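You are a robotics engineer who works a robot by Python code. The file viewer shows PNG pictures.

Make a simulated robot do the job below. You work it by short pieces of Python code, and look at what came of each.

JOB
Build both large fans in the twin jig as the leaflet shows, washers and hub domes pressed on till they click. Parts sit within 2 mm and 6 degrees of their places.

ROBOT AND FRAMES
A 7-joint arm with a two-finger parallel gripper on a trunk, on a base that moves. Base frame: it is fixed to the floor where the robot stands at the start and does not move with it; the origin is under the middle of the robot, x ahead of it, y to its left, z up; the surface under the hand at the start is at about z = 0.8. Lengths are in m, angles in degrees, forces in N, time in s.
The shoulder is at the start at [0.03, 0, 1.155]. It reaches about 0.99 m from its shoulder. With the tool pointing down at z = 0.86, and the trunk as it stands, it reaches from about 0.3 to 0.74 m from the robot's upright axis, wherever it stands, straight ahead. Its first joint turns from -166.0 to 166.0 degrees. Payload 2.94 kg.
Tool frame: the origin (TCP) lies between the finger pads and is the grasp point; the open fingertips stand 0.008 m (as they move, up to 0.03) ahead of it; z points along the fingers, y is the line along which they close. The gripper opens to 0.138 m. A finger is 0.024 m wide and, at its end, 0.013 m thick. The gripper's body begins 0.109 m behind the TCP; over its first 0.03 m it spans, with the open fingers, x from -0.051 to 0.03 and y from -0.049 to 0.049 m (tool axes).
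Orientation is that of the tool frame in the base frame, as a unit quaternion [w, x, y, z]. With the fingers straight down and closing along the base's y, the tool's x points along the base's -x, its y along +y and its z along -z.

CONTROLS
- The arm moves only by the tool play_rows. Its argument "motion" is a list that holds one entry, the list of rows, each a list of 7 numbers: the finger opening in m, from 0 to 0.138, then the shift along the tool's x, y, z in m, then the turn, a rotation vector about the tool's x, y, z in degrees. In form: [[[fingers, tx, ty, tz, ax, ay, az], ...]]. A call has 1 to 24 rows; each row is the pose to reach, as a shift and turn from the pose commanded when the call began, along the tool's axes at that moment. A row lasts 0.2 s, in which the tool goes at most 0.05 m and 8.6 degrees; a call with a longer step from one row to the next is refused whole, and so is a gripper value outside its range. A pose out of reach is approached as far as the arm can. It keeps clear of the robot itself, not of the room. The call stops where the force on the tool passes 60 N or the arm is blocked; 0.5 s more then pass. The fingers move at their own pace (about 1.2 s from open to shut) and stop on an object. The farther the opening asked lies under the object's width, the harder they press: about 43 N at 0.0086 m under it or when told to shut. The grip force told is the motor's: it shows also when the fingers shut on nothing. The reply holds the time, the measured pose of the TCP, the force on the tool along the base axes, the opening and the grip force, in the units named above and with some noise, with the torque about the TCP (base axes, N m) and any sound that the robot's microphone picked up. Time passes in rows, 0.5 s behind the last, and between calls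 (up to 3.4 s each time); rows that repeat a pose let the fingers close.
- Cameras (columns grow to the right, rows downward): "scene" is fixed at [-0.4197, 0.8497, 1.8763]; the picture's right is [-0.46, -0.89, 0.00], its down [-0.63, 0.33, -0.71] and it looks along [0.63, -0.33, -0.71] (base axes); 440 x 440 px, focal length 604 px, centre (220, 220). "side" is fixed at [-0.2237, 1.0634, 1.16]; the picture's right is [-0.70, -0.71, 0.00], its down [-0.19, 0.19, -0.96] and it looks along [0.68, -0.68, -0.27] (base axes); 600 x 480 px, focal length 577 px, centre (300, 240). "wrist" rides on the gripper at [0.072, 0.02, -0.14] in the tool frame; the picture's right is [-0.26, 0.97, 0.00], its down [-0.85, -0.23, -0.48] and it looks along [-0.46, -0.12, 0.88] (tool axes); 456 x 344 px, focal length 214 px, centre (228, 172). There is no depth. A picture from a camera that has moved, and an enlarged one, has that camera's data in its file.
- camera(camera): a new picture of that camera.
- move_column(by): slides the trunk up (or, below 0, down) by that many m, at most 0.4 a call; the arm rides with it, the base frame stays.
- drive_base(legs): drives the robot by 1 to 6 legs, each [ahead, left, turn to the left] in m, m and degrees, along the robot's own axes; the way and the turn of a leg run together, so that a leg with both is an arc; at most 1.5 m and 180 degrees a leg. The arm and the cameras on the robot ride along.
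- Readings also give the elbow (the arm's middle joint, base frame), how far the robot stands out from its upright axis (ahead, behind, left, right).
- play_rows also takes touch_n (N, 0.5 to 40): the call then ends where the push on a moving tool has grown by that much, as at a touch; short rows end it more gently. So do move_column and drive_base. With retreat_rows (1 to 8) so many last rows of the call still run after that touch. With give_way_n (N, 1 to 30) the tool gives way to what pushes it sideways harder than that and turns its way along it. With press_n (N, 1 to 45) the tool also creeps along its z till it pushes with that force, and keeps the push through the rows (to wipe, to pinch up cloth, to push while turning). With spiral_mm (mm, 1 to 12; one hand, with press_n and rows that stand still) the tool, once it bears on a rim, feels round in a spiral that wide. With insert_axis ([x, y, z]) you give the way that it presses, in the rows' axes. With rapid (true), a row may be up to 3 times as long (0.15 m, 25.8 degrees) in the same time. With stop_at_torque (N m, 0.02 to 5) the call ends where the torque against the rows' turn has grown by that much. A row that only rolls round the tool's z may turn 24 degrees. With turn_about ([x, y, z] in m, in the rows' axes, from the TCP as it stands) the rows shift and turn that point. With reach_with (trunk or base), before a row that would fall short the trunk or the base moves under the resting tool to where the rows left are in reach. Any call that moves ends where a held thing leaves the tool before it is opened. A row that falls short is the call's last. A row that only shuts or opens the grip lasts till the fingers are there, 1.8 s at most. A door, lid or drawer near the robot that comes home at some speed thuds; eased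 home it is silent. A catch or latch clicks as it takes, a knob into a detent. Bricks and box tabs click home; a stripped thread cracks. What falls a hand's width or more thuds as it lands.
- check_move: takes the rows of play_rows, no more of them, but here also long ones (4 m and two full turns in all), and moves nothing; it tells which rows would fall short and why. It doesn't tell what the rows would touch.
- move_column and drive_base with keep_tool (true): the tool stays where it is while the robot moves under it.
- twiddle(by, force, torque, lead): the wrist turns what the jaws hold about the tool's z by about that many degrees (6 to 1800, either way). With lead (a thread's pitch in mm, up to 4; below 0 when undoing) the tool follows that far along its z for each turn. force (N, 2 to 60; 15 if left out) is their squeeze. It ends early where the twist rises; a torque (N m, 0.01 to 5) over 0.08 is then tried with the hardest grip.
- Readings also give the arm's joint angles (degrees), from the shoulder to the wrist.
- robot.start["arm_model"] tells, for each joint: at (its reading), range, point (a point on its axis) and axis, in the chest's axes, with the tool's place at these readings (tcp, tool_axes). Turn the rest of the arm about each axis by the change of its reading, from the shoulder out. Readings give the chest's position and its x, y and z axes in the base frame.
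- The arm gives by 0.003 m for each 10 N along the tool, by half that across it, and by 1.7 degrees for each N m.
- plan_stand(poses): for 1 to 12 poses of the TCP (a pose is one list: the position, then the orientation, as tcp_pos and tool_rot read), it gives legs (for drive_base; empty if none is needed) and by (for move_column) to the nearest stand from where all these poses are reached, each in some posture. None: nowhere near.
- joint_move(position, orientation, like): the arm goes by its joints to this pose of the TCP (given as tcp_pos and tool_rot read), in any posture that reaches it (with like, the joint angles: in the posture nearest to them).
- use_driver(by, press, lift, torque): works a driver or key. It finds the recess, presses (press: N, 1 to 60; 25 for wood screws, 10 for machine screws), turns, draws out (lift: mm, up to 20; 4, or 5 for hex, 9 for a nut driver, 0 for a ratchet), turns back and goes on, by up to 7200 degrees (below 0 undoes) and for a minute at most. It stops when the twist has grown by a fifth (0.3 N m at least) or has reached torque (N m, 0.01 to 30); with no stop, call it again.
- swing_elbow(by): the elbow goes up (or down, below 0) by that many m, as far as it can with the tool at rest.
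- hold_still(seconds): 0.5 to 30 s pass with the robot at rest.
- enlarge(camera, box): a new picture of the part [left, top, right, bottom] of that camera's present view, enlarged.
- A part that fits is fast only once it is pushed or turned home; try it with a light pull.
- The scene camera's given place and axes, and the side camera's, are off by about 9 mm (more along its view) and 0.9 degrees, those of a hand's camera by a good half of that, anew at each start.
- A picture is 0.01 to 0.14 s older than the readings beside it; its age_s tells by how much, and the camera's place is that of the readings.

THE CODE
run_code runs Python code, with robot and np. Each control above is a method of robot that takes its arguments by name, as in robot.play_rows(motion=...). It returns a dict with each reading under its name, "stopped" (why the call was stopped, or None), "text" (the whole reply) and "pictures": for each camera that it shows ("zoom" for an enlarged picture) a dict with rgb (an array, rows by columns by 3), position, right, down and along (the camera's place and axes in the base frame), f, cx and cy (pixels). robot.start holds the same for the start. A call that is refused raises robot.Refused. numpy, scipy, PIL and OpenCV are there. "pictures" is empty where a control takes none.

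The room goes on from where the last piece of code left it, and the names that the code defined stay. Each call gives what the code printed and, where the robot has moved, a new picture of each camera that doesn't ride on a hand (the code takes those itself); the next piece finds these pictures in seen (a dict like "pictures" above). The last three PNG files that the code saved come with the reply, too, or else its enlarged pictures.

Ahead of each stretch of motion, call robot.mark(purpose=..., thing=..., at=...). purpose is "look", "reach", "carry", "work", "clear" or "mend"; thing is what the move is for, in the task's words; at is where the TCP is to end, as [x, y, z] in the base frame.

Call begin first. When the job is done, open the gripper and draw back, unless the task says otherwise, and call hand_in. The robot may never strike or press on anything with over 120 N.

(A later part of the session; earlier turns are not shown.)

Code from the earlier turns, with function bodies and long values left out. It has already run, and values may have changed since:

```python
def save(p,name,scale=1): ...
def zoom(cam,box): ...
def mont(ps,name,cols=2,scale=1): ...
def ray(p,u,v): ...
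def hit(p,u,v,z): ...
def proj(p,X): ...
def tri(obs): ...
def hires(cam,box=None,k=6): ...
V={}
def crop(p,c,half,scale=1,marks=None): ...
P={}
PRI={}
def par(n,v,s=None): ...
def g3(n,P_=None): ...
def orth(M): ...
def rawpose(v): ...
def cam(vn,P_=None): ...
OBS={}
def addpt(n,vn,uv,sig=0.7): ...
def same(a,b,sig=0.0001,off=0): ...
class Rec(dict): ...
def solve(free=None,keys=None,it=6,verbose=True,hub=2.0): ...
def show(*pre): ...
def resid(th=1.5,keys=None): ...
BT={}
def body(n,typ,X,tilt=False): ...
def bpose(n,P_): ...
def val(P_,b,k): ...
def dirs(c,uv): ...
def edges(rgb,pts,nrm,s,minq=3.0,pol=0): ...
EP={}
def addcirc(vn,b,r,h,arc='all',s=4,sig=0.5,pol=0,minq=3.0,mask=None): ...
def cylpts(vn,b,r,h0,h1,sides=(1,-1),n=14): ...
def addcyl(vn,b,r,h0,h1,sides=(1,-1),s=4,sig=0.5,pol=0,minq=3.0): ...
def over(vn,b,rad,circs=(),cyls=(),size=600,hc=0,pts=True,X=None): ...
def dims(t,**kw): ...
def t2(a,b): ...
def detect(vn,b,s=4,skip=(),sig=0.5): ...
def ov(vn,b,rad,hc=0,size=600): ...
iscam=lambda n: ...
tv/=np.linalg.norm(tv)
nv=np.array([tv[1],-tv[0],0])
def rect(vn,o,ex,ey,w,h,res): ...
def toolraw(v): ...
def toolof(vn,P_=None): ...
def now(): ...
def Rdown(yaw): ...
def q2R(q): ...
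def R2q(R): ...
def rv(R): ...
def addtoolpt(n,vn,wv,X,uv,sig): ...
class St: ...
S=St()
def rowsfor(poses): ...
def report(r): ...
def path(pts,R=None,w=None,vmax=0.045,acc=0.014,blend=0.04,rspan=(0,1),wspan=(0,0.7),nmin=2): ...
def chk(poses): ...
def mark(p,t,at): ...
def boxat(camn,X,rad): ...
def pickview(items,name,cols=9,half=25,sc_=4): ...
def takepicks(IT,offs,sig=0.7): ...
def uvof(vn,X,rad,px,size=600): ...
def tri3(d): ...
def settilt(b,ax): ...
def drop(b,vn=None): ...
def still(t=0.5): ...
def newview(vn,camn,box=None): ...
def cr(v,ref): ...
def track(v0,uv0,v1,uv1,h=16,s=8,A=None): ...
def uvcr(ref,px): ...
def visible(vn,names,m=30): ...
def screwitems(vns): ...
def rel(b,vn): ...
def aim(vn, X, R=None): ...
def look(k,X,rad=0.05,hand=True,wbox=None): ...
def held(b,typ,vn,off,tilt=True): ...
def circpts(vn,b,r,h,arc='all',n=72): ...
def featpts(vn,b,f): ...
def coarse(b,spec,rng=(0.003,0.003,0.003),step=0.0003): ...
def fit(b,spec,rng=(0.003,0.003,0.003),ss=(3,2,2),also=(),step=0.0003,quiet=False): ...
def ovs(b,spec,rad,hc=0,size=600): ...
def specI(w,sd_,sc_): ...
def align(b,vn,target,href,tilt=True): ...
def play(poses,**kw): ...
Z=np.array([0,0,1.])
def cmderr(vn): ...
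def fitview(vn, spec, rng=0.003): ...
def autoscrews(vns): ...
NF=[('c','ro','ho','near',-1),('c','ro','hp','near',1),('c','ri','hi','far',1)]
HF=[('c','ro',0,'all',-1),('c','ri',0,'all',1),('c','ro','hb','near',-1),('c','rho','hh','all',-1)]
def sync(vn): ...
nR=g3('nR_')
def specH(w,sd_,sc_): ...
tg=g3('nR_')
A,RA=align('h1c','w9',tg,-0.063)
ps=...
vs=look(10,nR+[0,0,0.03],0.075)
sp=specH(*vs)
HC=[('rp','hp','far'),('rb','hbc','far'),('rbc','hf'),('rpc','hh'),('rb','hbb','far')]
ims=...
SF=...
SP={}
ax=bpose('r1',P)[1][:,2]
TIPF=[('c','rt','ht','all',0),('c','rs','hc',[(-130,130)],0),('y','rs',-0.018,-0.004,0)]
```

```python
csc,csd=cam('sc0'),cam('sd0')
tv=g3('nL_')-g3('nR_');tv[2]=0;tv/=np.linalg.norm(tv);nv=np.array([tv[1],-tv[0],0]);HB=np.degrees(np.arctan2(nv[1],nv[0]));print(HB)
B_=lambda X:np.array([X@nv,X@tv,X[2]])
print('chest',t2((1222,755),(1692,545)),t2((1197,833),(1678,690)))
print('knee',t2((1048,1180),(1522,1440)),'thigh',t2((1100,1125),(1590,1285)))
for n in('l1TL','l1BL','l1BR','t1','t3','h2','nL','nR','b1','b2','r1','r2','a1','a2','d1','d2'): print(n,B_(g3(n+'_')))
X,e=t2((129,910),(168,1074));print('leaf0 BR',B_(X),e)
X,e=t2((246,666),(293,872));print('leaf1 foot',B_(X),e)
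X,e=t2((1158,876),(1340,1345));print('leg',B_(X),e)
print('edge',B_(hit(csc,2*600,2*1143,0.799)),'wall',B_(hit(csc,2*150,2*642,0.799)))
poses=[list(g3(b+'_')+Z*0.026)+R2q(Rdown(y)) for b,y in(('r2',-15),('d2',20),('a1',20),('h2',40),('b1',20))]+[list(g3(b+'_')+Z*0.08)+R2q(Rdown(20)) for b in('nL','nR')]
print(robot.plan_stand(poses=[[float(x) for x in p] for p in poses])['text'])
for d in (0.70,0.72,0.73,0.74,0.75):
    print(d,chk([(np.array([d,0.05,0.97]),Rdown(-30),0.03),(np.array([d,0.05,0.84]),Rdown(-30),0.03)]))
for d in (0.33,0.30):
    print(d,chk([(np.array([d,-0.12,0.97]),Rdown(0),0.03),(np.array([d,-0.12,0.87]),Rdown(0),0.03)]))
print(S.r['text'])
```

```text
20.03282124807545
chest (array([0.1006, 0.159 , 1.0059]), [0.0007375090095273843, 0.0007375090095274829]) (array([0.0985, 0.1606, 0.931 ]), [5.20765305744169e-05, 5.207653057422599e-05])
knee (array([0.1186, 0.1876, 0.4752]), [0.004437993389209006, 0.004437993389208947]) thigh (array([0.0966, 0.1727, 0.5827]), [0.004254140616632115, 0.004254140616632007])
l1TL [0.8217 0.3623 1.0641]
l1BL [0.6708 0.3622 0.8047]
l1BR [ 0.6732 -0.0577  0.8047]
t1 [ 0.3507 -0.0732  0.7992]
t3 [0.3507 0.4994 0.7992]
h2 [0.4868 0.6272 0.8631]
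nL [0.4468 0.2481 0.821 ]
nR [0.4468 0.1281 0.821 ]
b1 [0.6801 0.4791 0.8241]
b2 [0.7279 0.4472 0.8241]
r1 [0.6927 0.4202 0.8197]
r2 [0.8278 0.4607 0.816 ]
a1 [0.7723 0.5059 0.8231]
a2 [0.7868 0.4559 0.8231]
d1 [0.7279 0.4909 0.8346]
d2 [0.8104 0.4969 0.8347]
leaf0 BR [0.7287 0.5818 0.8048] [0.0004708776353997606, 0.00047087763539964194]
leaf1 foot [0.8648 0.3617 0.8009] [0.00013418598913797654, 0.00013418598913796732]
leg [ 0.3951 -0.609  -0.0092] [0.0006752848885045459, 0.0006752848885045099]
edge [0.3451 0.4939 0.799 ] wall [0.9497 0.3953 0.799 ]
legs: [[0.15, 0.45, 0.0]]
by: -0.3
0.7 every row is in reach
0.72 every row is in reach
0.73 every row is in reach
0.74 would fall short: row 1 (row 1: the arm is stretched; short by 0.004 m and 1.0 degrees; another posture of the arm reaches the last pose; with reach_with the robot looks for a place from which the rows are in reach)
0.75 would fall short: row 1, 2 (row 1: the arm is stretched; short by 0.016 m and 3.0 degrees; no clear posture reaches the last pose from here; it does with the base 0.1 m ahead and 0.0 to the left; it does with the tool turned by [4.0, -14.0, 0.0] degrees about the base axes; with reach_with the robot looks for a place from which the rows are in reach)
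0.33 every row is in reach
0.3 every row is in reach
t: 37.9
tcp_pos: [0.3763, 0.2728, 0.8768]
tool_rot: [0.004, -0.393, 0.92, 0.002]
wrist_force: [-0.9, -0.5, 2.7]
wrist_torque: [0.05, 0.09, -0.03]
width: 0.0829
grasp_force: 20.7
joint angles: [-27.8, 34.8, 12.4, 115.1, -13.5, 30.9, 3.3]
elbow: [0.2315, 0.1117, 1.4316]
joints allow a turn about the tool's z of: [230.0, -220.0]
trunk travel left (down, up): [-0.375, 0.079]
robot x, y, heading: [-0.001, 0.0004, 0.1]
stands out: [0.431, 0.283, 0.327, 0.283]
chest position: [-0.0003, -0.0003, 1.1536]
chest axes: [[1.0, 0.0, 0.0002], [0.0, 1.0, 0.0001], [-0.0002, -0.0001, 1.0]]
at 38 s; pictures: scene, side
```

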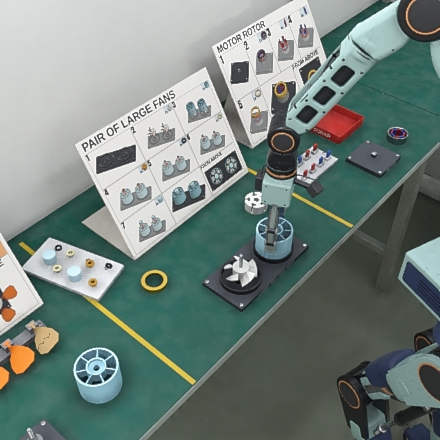

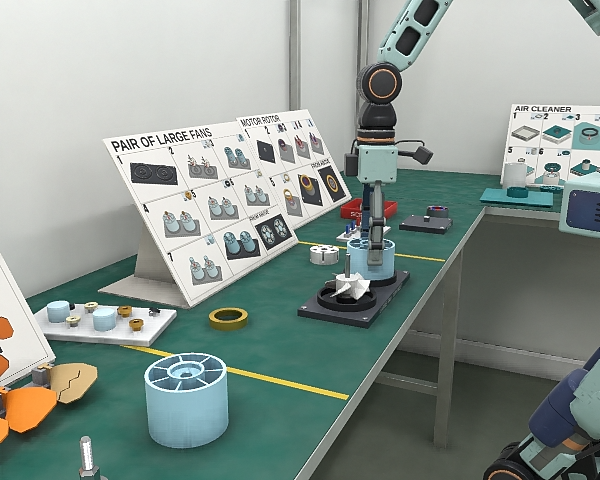

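```python
sync('w10');S.p[2]-=0.0006
mark('clear','housing in the right nest',S.p+[0,0,0.08])
q=S.p+[-0.0001,0.0004,0.0004]
ps=[(q,S.R,0.078),(q,S.R,0.108)]
p_save,w_save=S.p.copy(),S.w;S.p,S.w=q,0.108;ps+=path([q+Z*0.08],None,0.108,acc=0.01,vmax=0.03);S.p,S.w=p_save,w_save
play(ps)
h2=g3('h2_');mark('reach','housing for the left fan',h2)
r=robot.drive_base(legs=[[-0.012,0.40,0.0]]);print(r['text']);report(r);S.r=r
```

```text
t: 40.4 | tcp_pos: [0.3767, 0.2726, 0.9565] | wrist_force: [-0.6, 0.5, 0.3] | wrist_torque: [-0.01, -0.02, 0.04] | width: 0.1081 | grasp_force: 0.1 | joint angles: [-25.0, 25.2, 15.7, 114.1, -9.7, 41.4, 0.2] | joints allow a turn about the tool's z of: [230.0, -220.0]
   meas [0.3758 0.2718 0.9561] err mm [-0.5956 -1.336  -0.6563] rot err [-0.08 -0.09 -0.12]
t: 44.5
tcp_pos: [0.363, 0.665, 0.9562]
tool_rot: [0.005, -0.393, 0.92, 0.003]
wrist_force: [-0.2, -0.1, 0.3]
wrist_torque: [0.01, 0.0, 0.01]
width: 0.1081
grasp_force: 0.0
joint angles: [-25.1, 25.2, 15.7, 114.1, -9.7, 41.4, 0.3]
elbow: [0.1794, 0.4805, 1.4665]
trunk travel left (down, up): [-0.375, 0.079]
robot x, y, heading: [-0.0105, 0.3922, -0.1]
stands out: [0.436, 0.283, 0.331, 0.283]
chest position: [-0.0118, 0.3911, 1.1547]
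chest axes: [[1.0, 0.0, 0.0001], [0.0, 1.0, 0.0001], [-0.0001, -0.0001, 1.0]]
t: 44.5 | tcp_pos: [0.363, 0.665, 0.9562] | wrist_force: [-0.2, -0.1, 0.3] | wrist_torque: [0.01, 0.0, 0.01] | width: 0.1081 | grasp_force: 0.0 | joint angles: [-25.1, 25.2, 15.7, 114.1, -9.7, 41.4, 0.3]
   meas [0.3635 0.665  0.9575] err mm [-12.8909 391.8532   0.7381] rot err [-0.13  0.06  0.06]
at 44 s; pictures: scene, side
```

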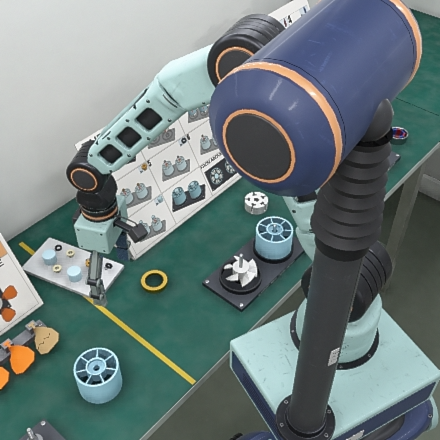

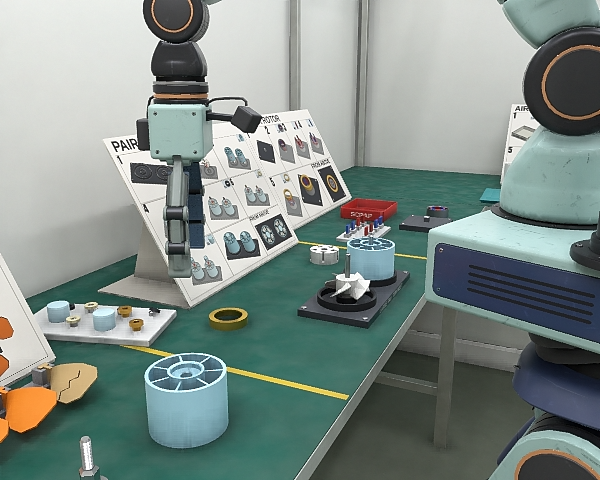

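```python
S.p=S.mp.copy()
still(0.5)
vs=look(11,g3('h2_')+[0,0,-0.02],0.07)
autoscrews(vs[1:]);cmderr('w11')
fitview('w11',{'h2':HF,'b1':SF['B'],'b2':SF['B']},0.002);cmderr('w11');show('w11');resid(1.0,[k for k in OBS if k[-1] in vs])
save(V['w11'],'a.png',0.5)
mont([ov(v,'h2',0.07,-0.02) for v in vs],'b.png',3)
```

```text
t: 45.0 | tcp_pos: [0.363, 0.6653, 0.9561] | wrist_force: [-0.3, 0.2, -0.4] | mean force: [0.32, -0.13, 0.1] | wrist_torque: [0.0, -0.03, -0.01] | width: 0.1081 | grasp_force: 0.0 | joint angles: [-25.1, 25.2, 15.7, 114.1, -9.7, 41.4, 0.3]
   meas [0.3635 0.6653 0.9574] err mm [ 0.0868  0.3211 -0.1   ] rot err [-0.12  0.06  0.06]
screws 4
w11 fit - cmd [-0.9428 -0.3599 -1.0691] [-0.14  0.06  0.05]
w11 fit - cmd [-0.0021 -0.5285 -1.9122] [-0.12  0.   -0.04]
w11_dx=-0.31(0.08)  w11_rx=0.02(0.30)  w11_dy=-0.74(0.08)  w11_ry=-1.09(0.24)  w11_dz=-1.88(0.05)  w11_rz=-1.77(0.16)
at 45 s; pictures: scene, side, a.png, b.png
```

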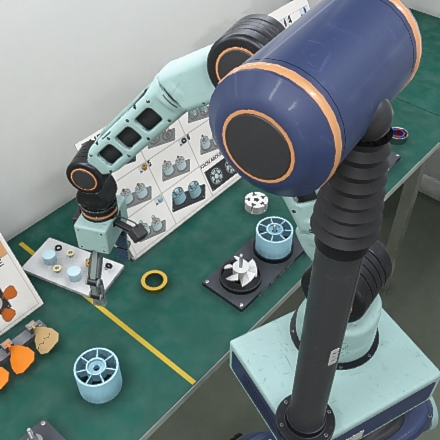

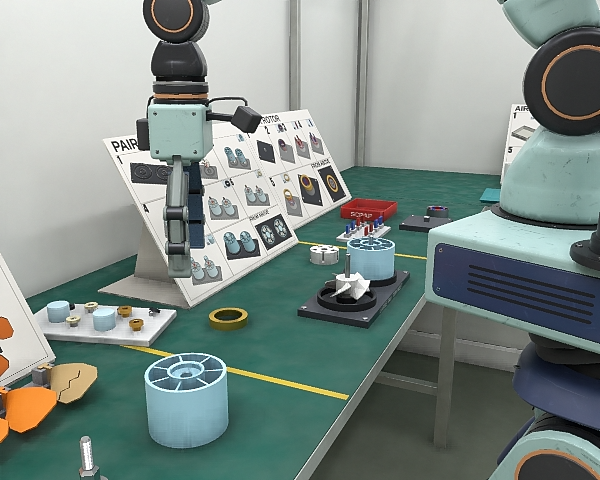

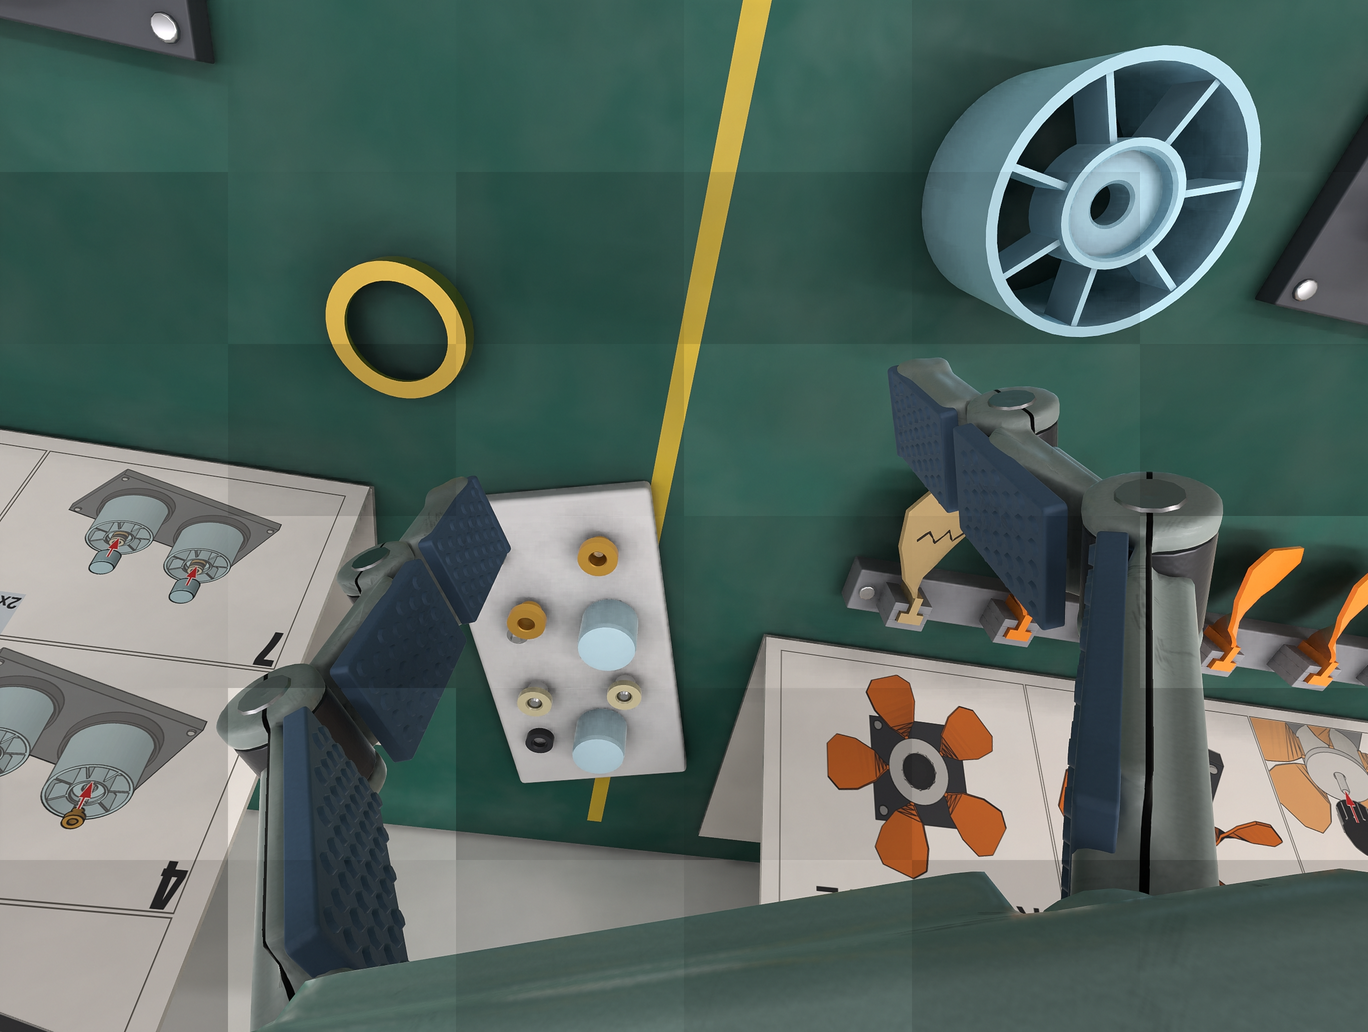

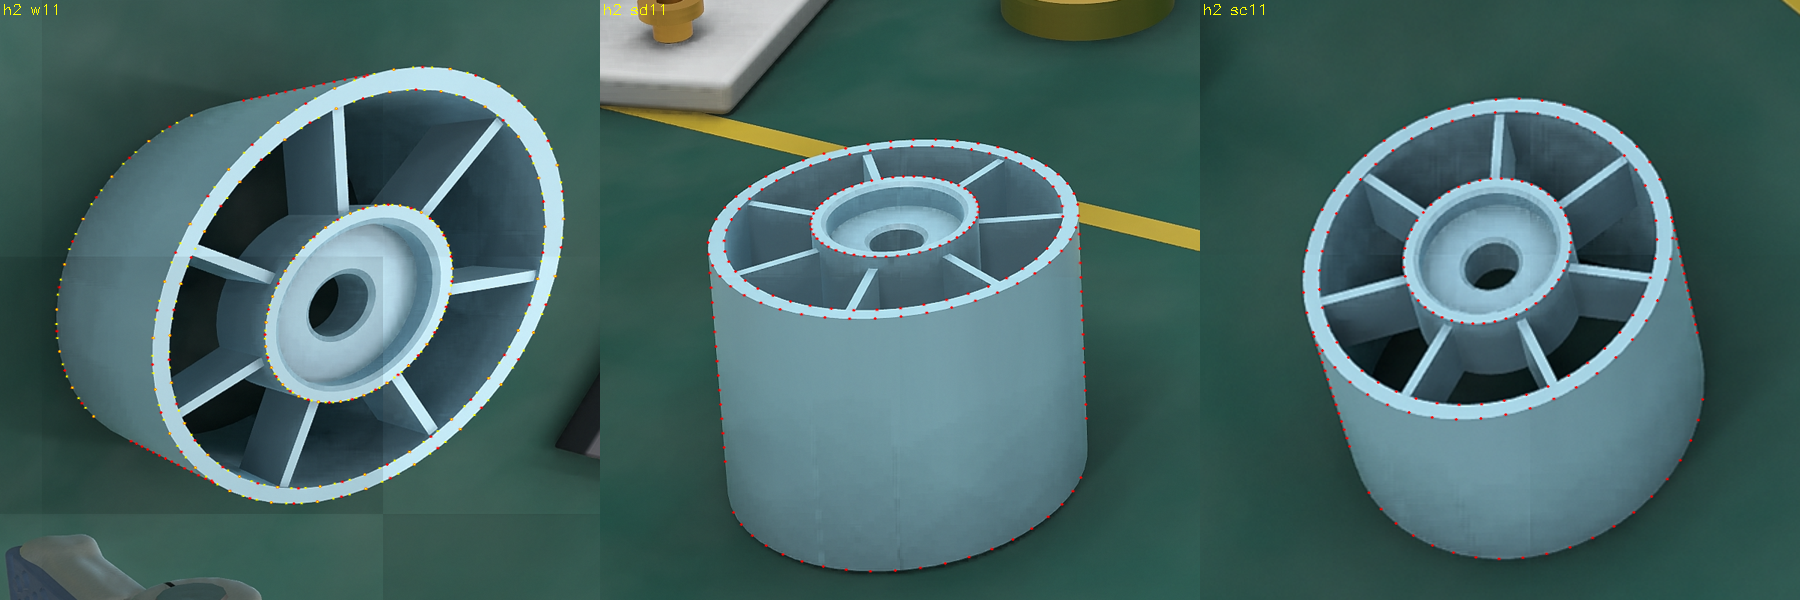

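```python
def addfe(vn,b,fs,s=2.5):
    for f in fs:
        if f[0]=='c': addcirc(vn,b,f[1],f[2],f[3],s,pol=f[4],minq=2)
        else: addcyl(vn,b,f[1],f[2],f[3],f[5] if len(f)>5 else (1,-1),s=s,pol=f[4])
for b in('a1','a2','r2','d1','d2'): addfe('w11',b,SF[BT[b]])
for vn in V:
    if vn+'_dx' in P:
        for a in 'xyz': PRI[vn+'_r'+a]=(0,0.0012);PRI[vn+'_d'+a]=(0,0.0008)
solve();show('wrist','ZT','w11');resid(1.3);sync('w11')
h2=g3('h2_')
mark('reach','housing for the left fan',h2)
ps=path([h2+[0,0,0.075],h2+[0,0,0.035]],Rdown(45),0.108,acc=0.009,vmax=0.035,blend=0.03);print(len(ps))
play(ps+[ps[-1]])
newview('w12','wrist');fitview('w12',{'h2':HF},0.003);cmderr('w12');print(rel('h2','w12'))
mont([ov('w12','h2',0.1,-0.02,800)],'a.png',1)
```

```text
rms 0.49106379394486827 n 299 step 1.9579839885248954e-06
wrist_dx=-1.57(0.41)  wrist_rx=-18.55(0.46)  wrist_dy=0.26(0.43)  wrist_ry=7.39(0.57)  wrist_dz=5.20(0.60)  wrist_rz=5.72(0.81)  wrist_f=-0.15(0.35)
ZT=798.91(0.64)
w11_dx=-0.19(0.42)  w11_rx=0.19(0.47)  w11_dy=-0.43(0.45)  w11_ry=-1.02(0.45)  w11_dz=-1.68(0.26)  w11_rz=-1.51(0.44)
('pt', 'l1BR', 'sc0') 2 [-1.1  1.6]
('c', 'b1', 'rs', 'hb', 'w9') 20 (1.31, 1.31)
('c', 'd1', 'ro', 'hb', 'sc0') 30 (-0.37, 1.35)
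('c', 'd2', 'ro', 'hb', 'sc0') 31 (-0.23, 1.41)
('c', 'd2', 'ro', 'hb', 'sd0') 27 (-0.53, 1.62)
('y', 'd2', 'ro', (-0.021, -0.005), 'w6') 28 (-1.41, 1.41)
('c', 'd2', 'ro', 'hb', 'w6') 30 (-0.92, 2.46)
('c', 'd1', 'ro', 'hb', 'w11') 30 (-0.21, 1.42)
('c', 'd2', 'ro', 'hb', 'w11') 31 (0.13, 1.69)
10
t: 47.2 | tcp_pos: [0.2424, 0.758, 0.8993] | wrist_force: [0.8, 0.4, -0.4] | wrist_torque: [0.0, -0.01, 0.02] | width: 0.1081 | grasp_force: 0.0 | joint angles: [-45.9, 31.1, 14.9, 117.0, -14.0, 33.5, 25.4] | joints allow a turn about the tool's z of: [200.0, -240.0]
   meas [0.2427 0.7568 0.8985] err mm [0.1776 0.2762 0.3035] rot err [-0.07  0.07  0.09]
w12 fit - cmd [0.1535 0.5135 1.4952] [-0.07 -0.04  0.1 ]
(array([ 0.0005, -0.0002,  0.0365]), array([ 0.0003, -0.0013, -1.    ]))
at 47 s; pictures: scene, side, a.png
```

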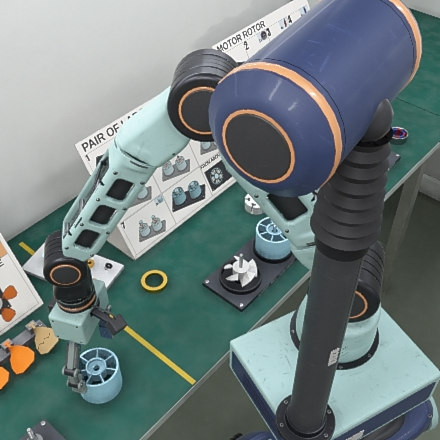

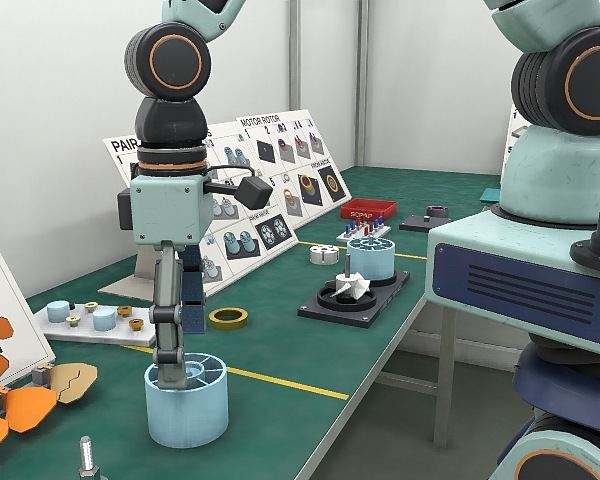

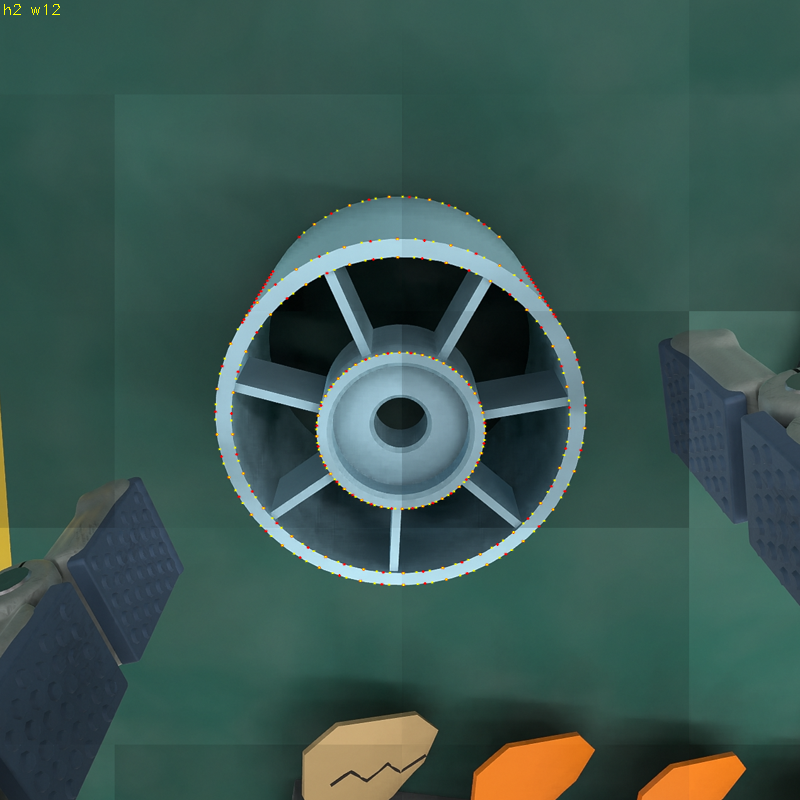

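```python
sync('w12');nL=g3('nL_')
G,Rg=aim('w12',h2+Z*0.001,Rdown(45))
ps=path([G],Rg,0.10,acc=0.008,vmax=0.012,rspan=(0,0.5))
r=play(ps+[(G,Rg,0.077),(G,Rg,0.077)])
assert 0.08<r['width']<0.086
T=np.array([nL[0],nL[1],0.858+0.064])
mark('carry','housing over the left impeller',nL+[0,0,0.055])
ps=path([S.p+[0,0,0.115],T+[0,0,0.068],T],Rdown(-0.1),0.077,vmax=0.04,acc=0.008,blend=0.035,rspan=(0.15,0.85));print(len(ps));c_=chk(ps);print(c_);assert 'every row' in c_
play(ps+[ps[-1]])
vs=look(13,nL+[0,0,0.04],0.075)
autoscrews(vs[1:]);cmderr('w13')
fitview('w13',{'nL':NF[:2],'nR':NF[:2]},0.001)
held('h2c','H','w13',[0,0,0.001]);sp=specH(*vs);fit('h2c',sp,also=('w13_',));print(rel('h2c','w13'));cmderr('w13')
o,Rb=bpose('h2c',P);print('foot - nest',(o-Rb[:,2]*0.063-g3('nL_'))*1000)
mont(ovs('h2c',sp,0.07,-0.03),'a.png',3);save(V['w13'],'b.png',0.5)
```

```text
t: 49.6 | tcp_pos: [0.2423, 0.7559, 0.8638] | wrist_force: [-0.2, -0.1, 0.9] | mean force: [-0.32, 0.48, 0.28] | wrist_torque: [-0.02, -0.06, -0.04] | width: 0.0834 | grasp_force: 25.3 | joint angles: [-47.3, 35.8, 13.0, 117.2, -15.7, 28.7, 26.8] | joints allow a turn about the tool's z of: [210.0, -240.0]
   meas [0.242  0.7549 0.8633] err mm [-0.5344 -1.6821 -0.8317] rot err [-0.09  0.01 -0.14]
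19
every row is in reach
t: 54.0 | tcp_pos: [0.3357, 0.3852, 0.9208] | wrist_force: [0.3, 0.0, -0.4] | wrist_torque: [0.0, 0.0, 0.05] | width: 0.0834 | grasp_force: 25.4 | joint angles: [-4.4, 15.8, -5.9, 137.7, 3.3, 26.7, -4.2] | joints allow a turn about the tool's z of: [240.0, -230.0]
   meas [0.3357 0.3846 0.9212] err mm [ 0.8799 -1.8193 -0.7987] rot err [-0.17  0.05  0.01]
screws 5
w13 fit - cmd [ 0.3167 -1.056  -0.5541] [-0.18  0.03  0.05]
h2c_x=335.11(0.05)  h2c_y=385.63(0.05)  h2c_z=921.37(0.05)  h2c_tx=-3.25(0.82)  h2c_ty=0.71(0.67)
   median res 0.24 464
(array([0.    , 0.0003, 0.0001]), array([ 0.    ,  0.0003, -1.    ]))
w13 fit - cmd [ 0.3639 -1.0849 -0.58  ] [-0.17  0.04  0.08]
foot - nest [ 0.2913 -1.0101 37.3257]
at 54 s; pictures: scene, side, a.png, b.png
```

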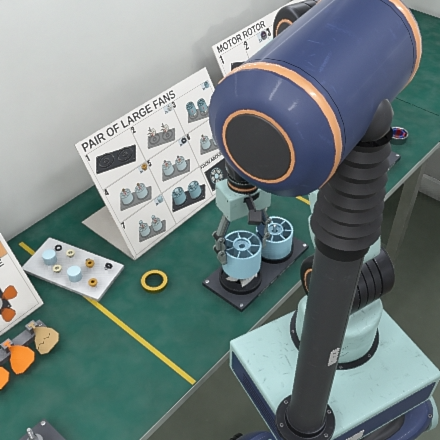

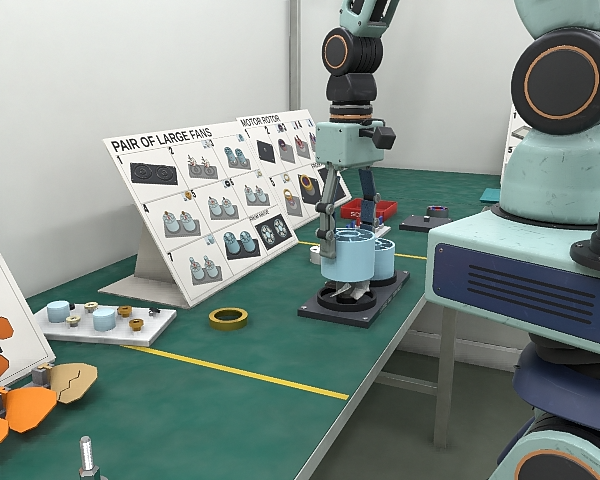

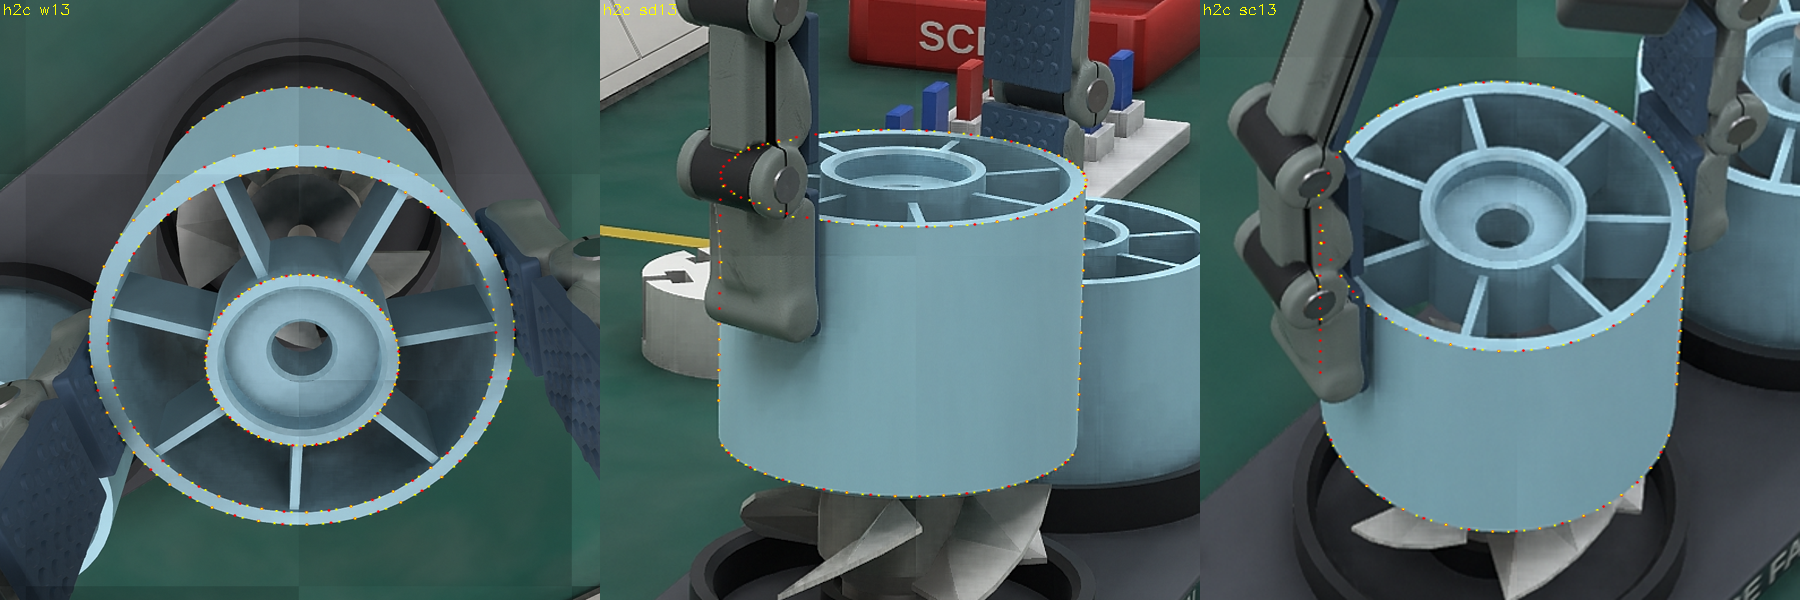

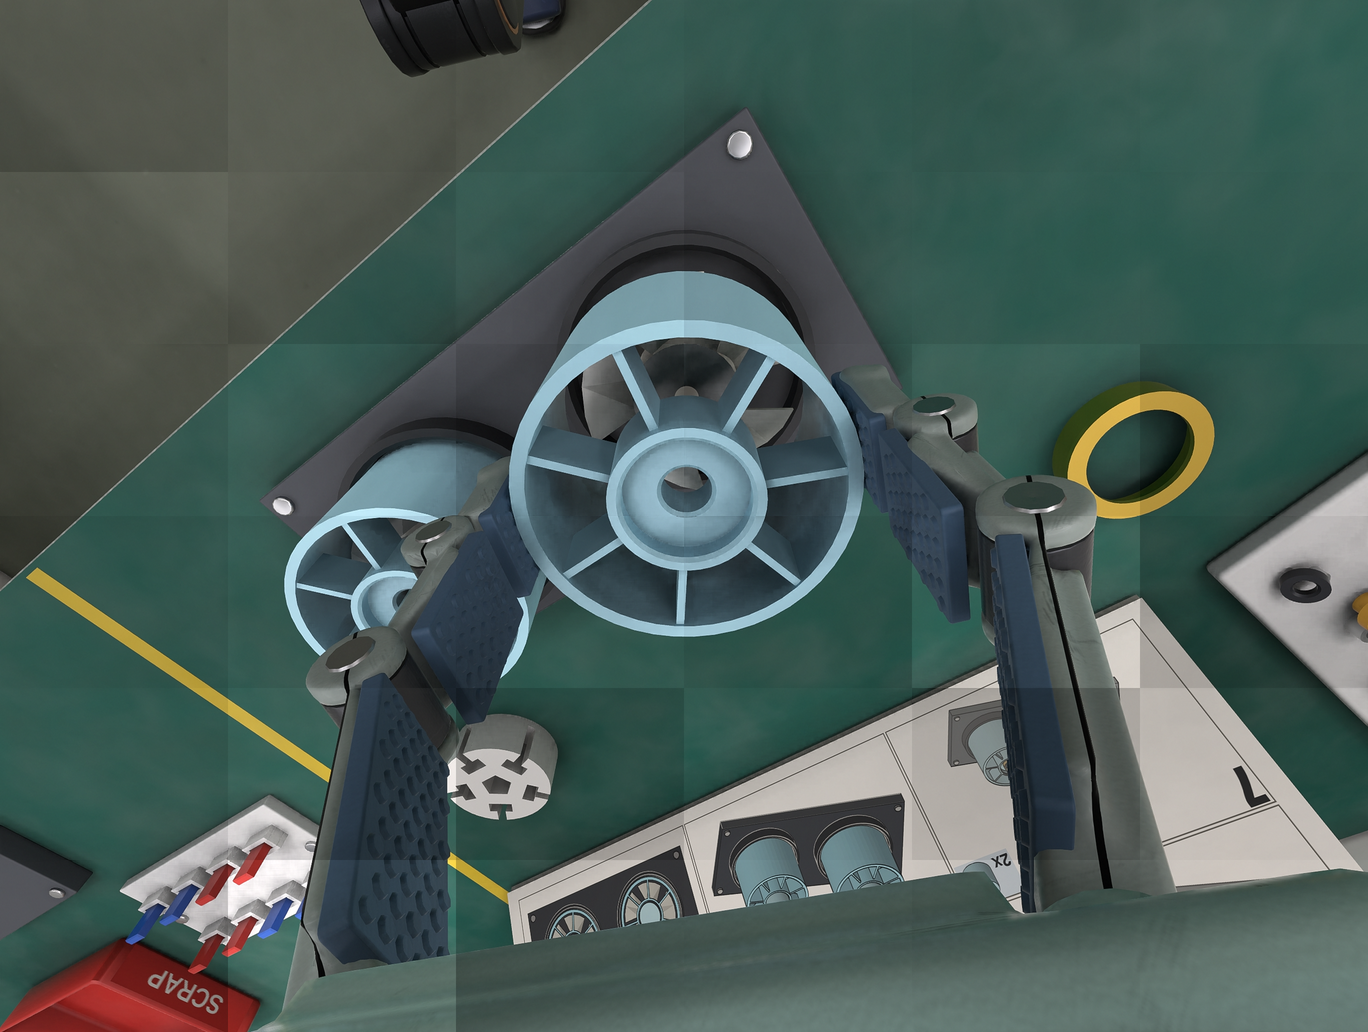

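```python
sync('w13')
tg=g3('nL_');tg[:2]=0.2*tg[:2]+0.8*g3('iL_')[:2]
A,RA=align('h2c','w13',tg,-0.064)
ps=[(A+Z*d,RA,0.077) for d in (0.033,0.028,0.023,0.018,0.013,0.008,0.004,0.001,-0.002,-0.005,-0.0075,-0.009,-0.010,-0.0104)]
r=play(ps,touch_n=6)
vs=look(14,nL+[0,0,0.03],0.075)
autoscrews(vs[1:]);fitview('w14',{'nL':NF[:2],'nR':NF[:2]},0.001);cmderr('w14')
held('hL','H','w14',[0,0,0.0001],False);sp=specH(*vs)
for v in vs: sp[v]=[f for f in sp[v] if f[2]!='hb']
fit('hL',sp,also=('w14_',));print(rel('hL','w14'));print((g3('hL_')-g3('nL_'))*1000)
body('sL','I',g3('iL_'));same('sL_z','iL_z',0.00005);fit('sL',{'w14':TIPF},(0.001,0.001,0),step=0.0001);print('shaft-housing',(g3('sL_')-g3('hL_'))*1000)
mont(ovs('hL',sp,0.07,-0.01)+ovs('sL',{'w14':TIPF},0.02),'a.png',2)
# fingertip depth, from the earlier side views
ims=[]
for sd_,w in(('sd5','w5'),('sd6','w6'),('sd3','w2'),('sd7','w7')):
    p,R=toolof(w);c=cam(sd_);wd=V[w]['w'];u=proj(c,p+R@[0,0,0.02]);half=int(0.035*c['f']/np.linalg.norm(p-c['position']))
    mk=[proj(c,p+R@[x,s_*wd/2,z]) for x in np.linspace(-0.012,0.012,7) for s_ in(1,-1) for z in(0.025,0.03)]
    ims.append(crop(c,u,half,400/half,mk))
mont(ims,'b.png',2)
```

```text
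t: 57.1 | tcp_pos: [0.3333, 0.3869, 0.8749] | wrist_force: [0.6, 1.8, 4.7] | wrist_torque: [-0.02, 0.08, 0.0] | width: 0.0834 | grasp_force: 25.0 | joint angles: [-2.6, 23.8, -3.9, 138.4, 5.2, 18.0, -6.0] | joints allow a turn about the tool's z of: [240.0, -240.0]
   meas [0.3349 0.3868 0.8743] err mm [ 0.538   0.5648 -0.4029] rot err [-0.09  0.1   0.09]
screws 7
w14 fit - cmd [-0.4016  0.4713  0.4898] [-0.26  0.09  0.11]
hL_x=333.96(0.04)  hL_y=386.92(0.04)  hL_z=875.16(0.05)
   median res 0.28 382
(array([0.    , 0.0003, 0.    ]), array([ 0.0009, -0.0011, -1.    ]))
[-0.8196  0.4899 54.1142]
sL_x=334.26(0.04)  sL_y=386.51(0.02)  sL_z=891.21(0.05)
   median res 0.23 150
shaft-housing [ 0.3089 -0.412  16.0565]
at 57 s; pictures: scene, side, a.png, b.png
```

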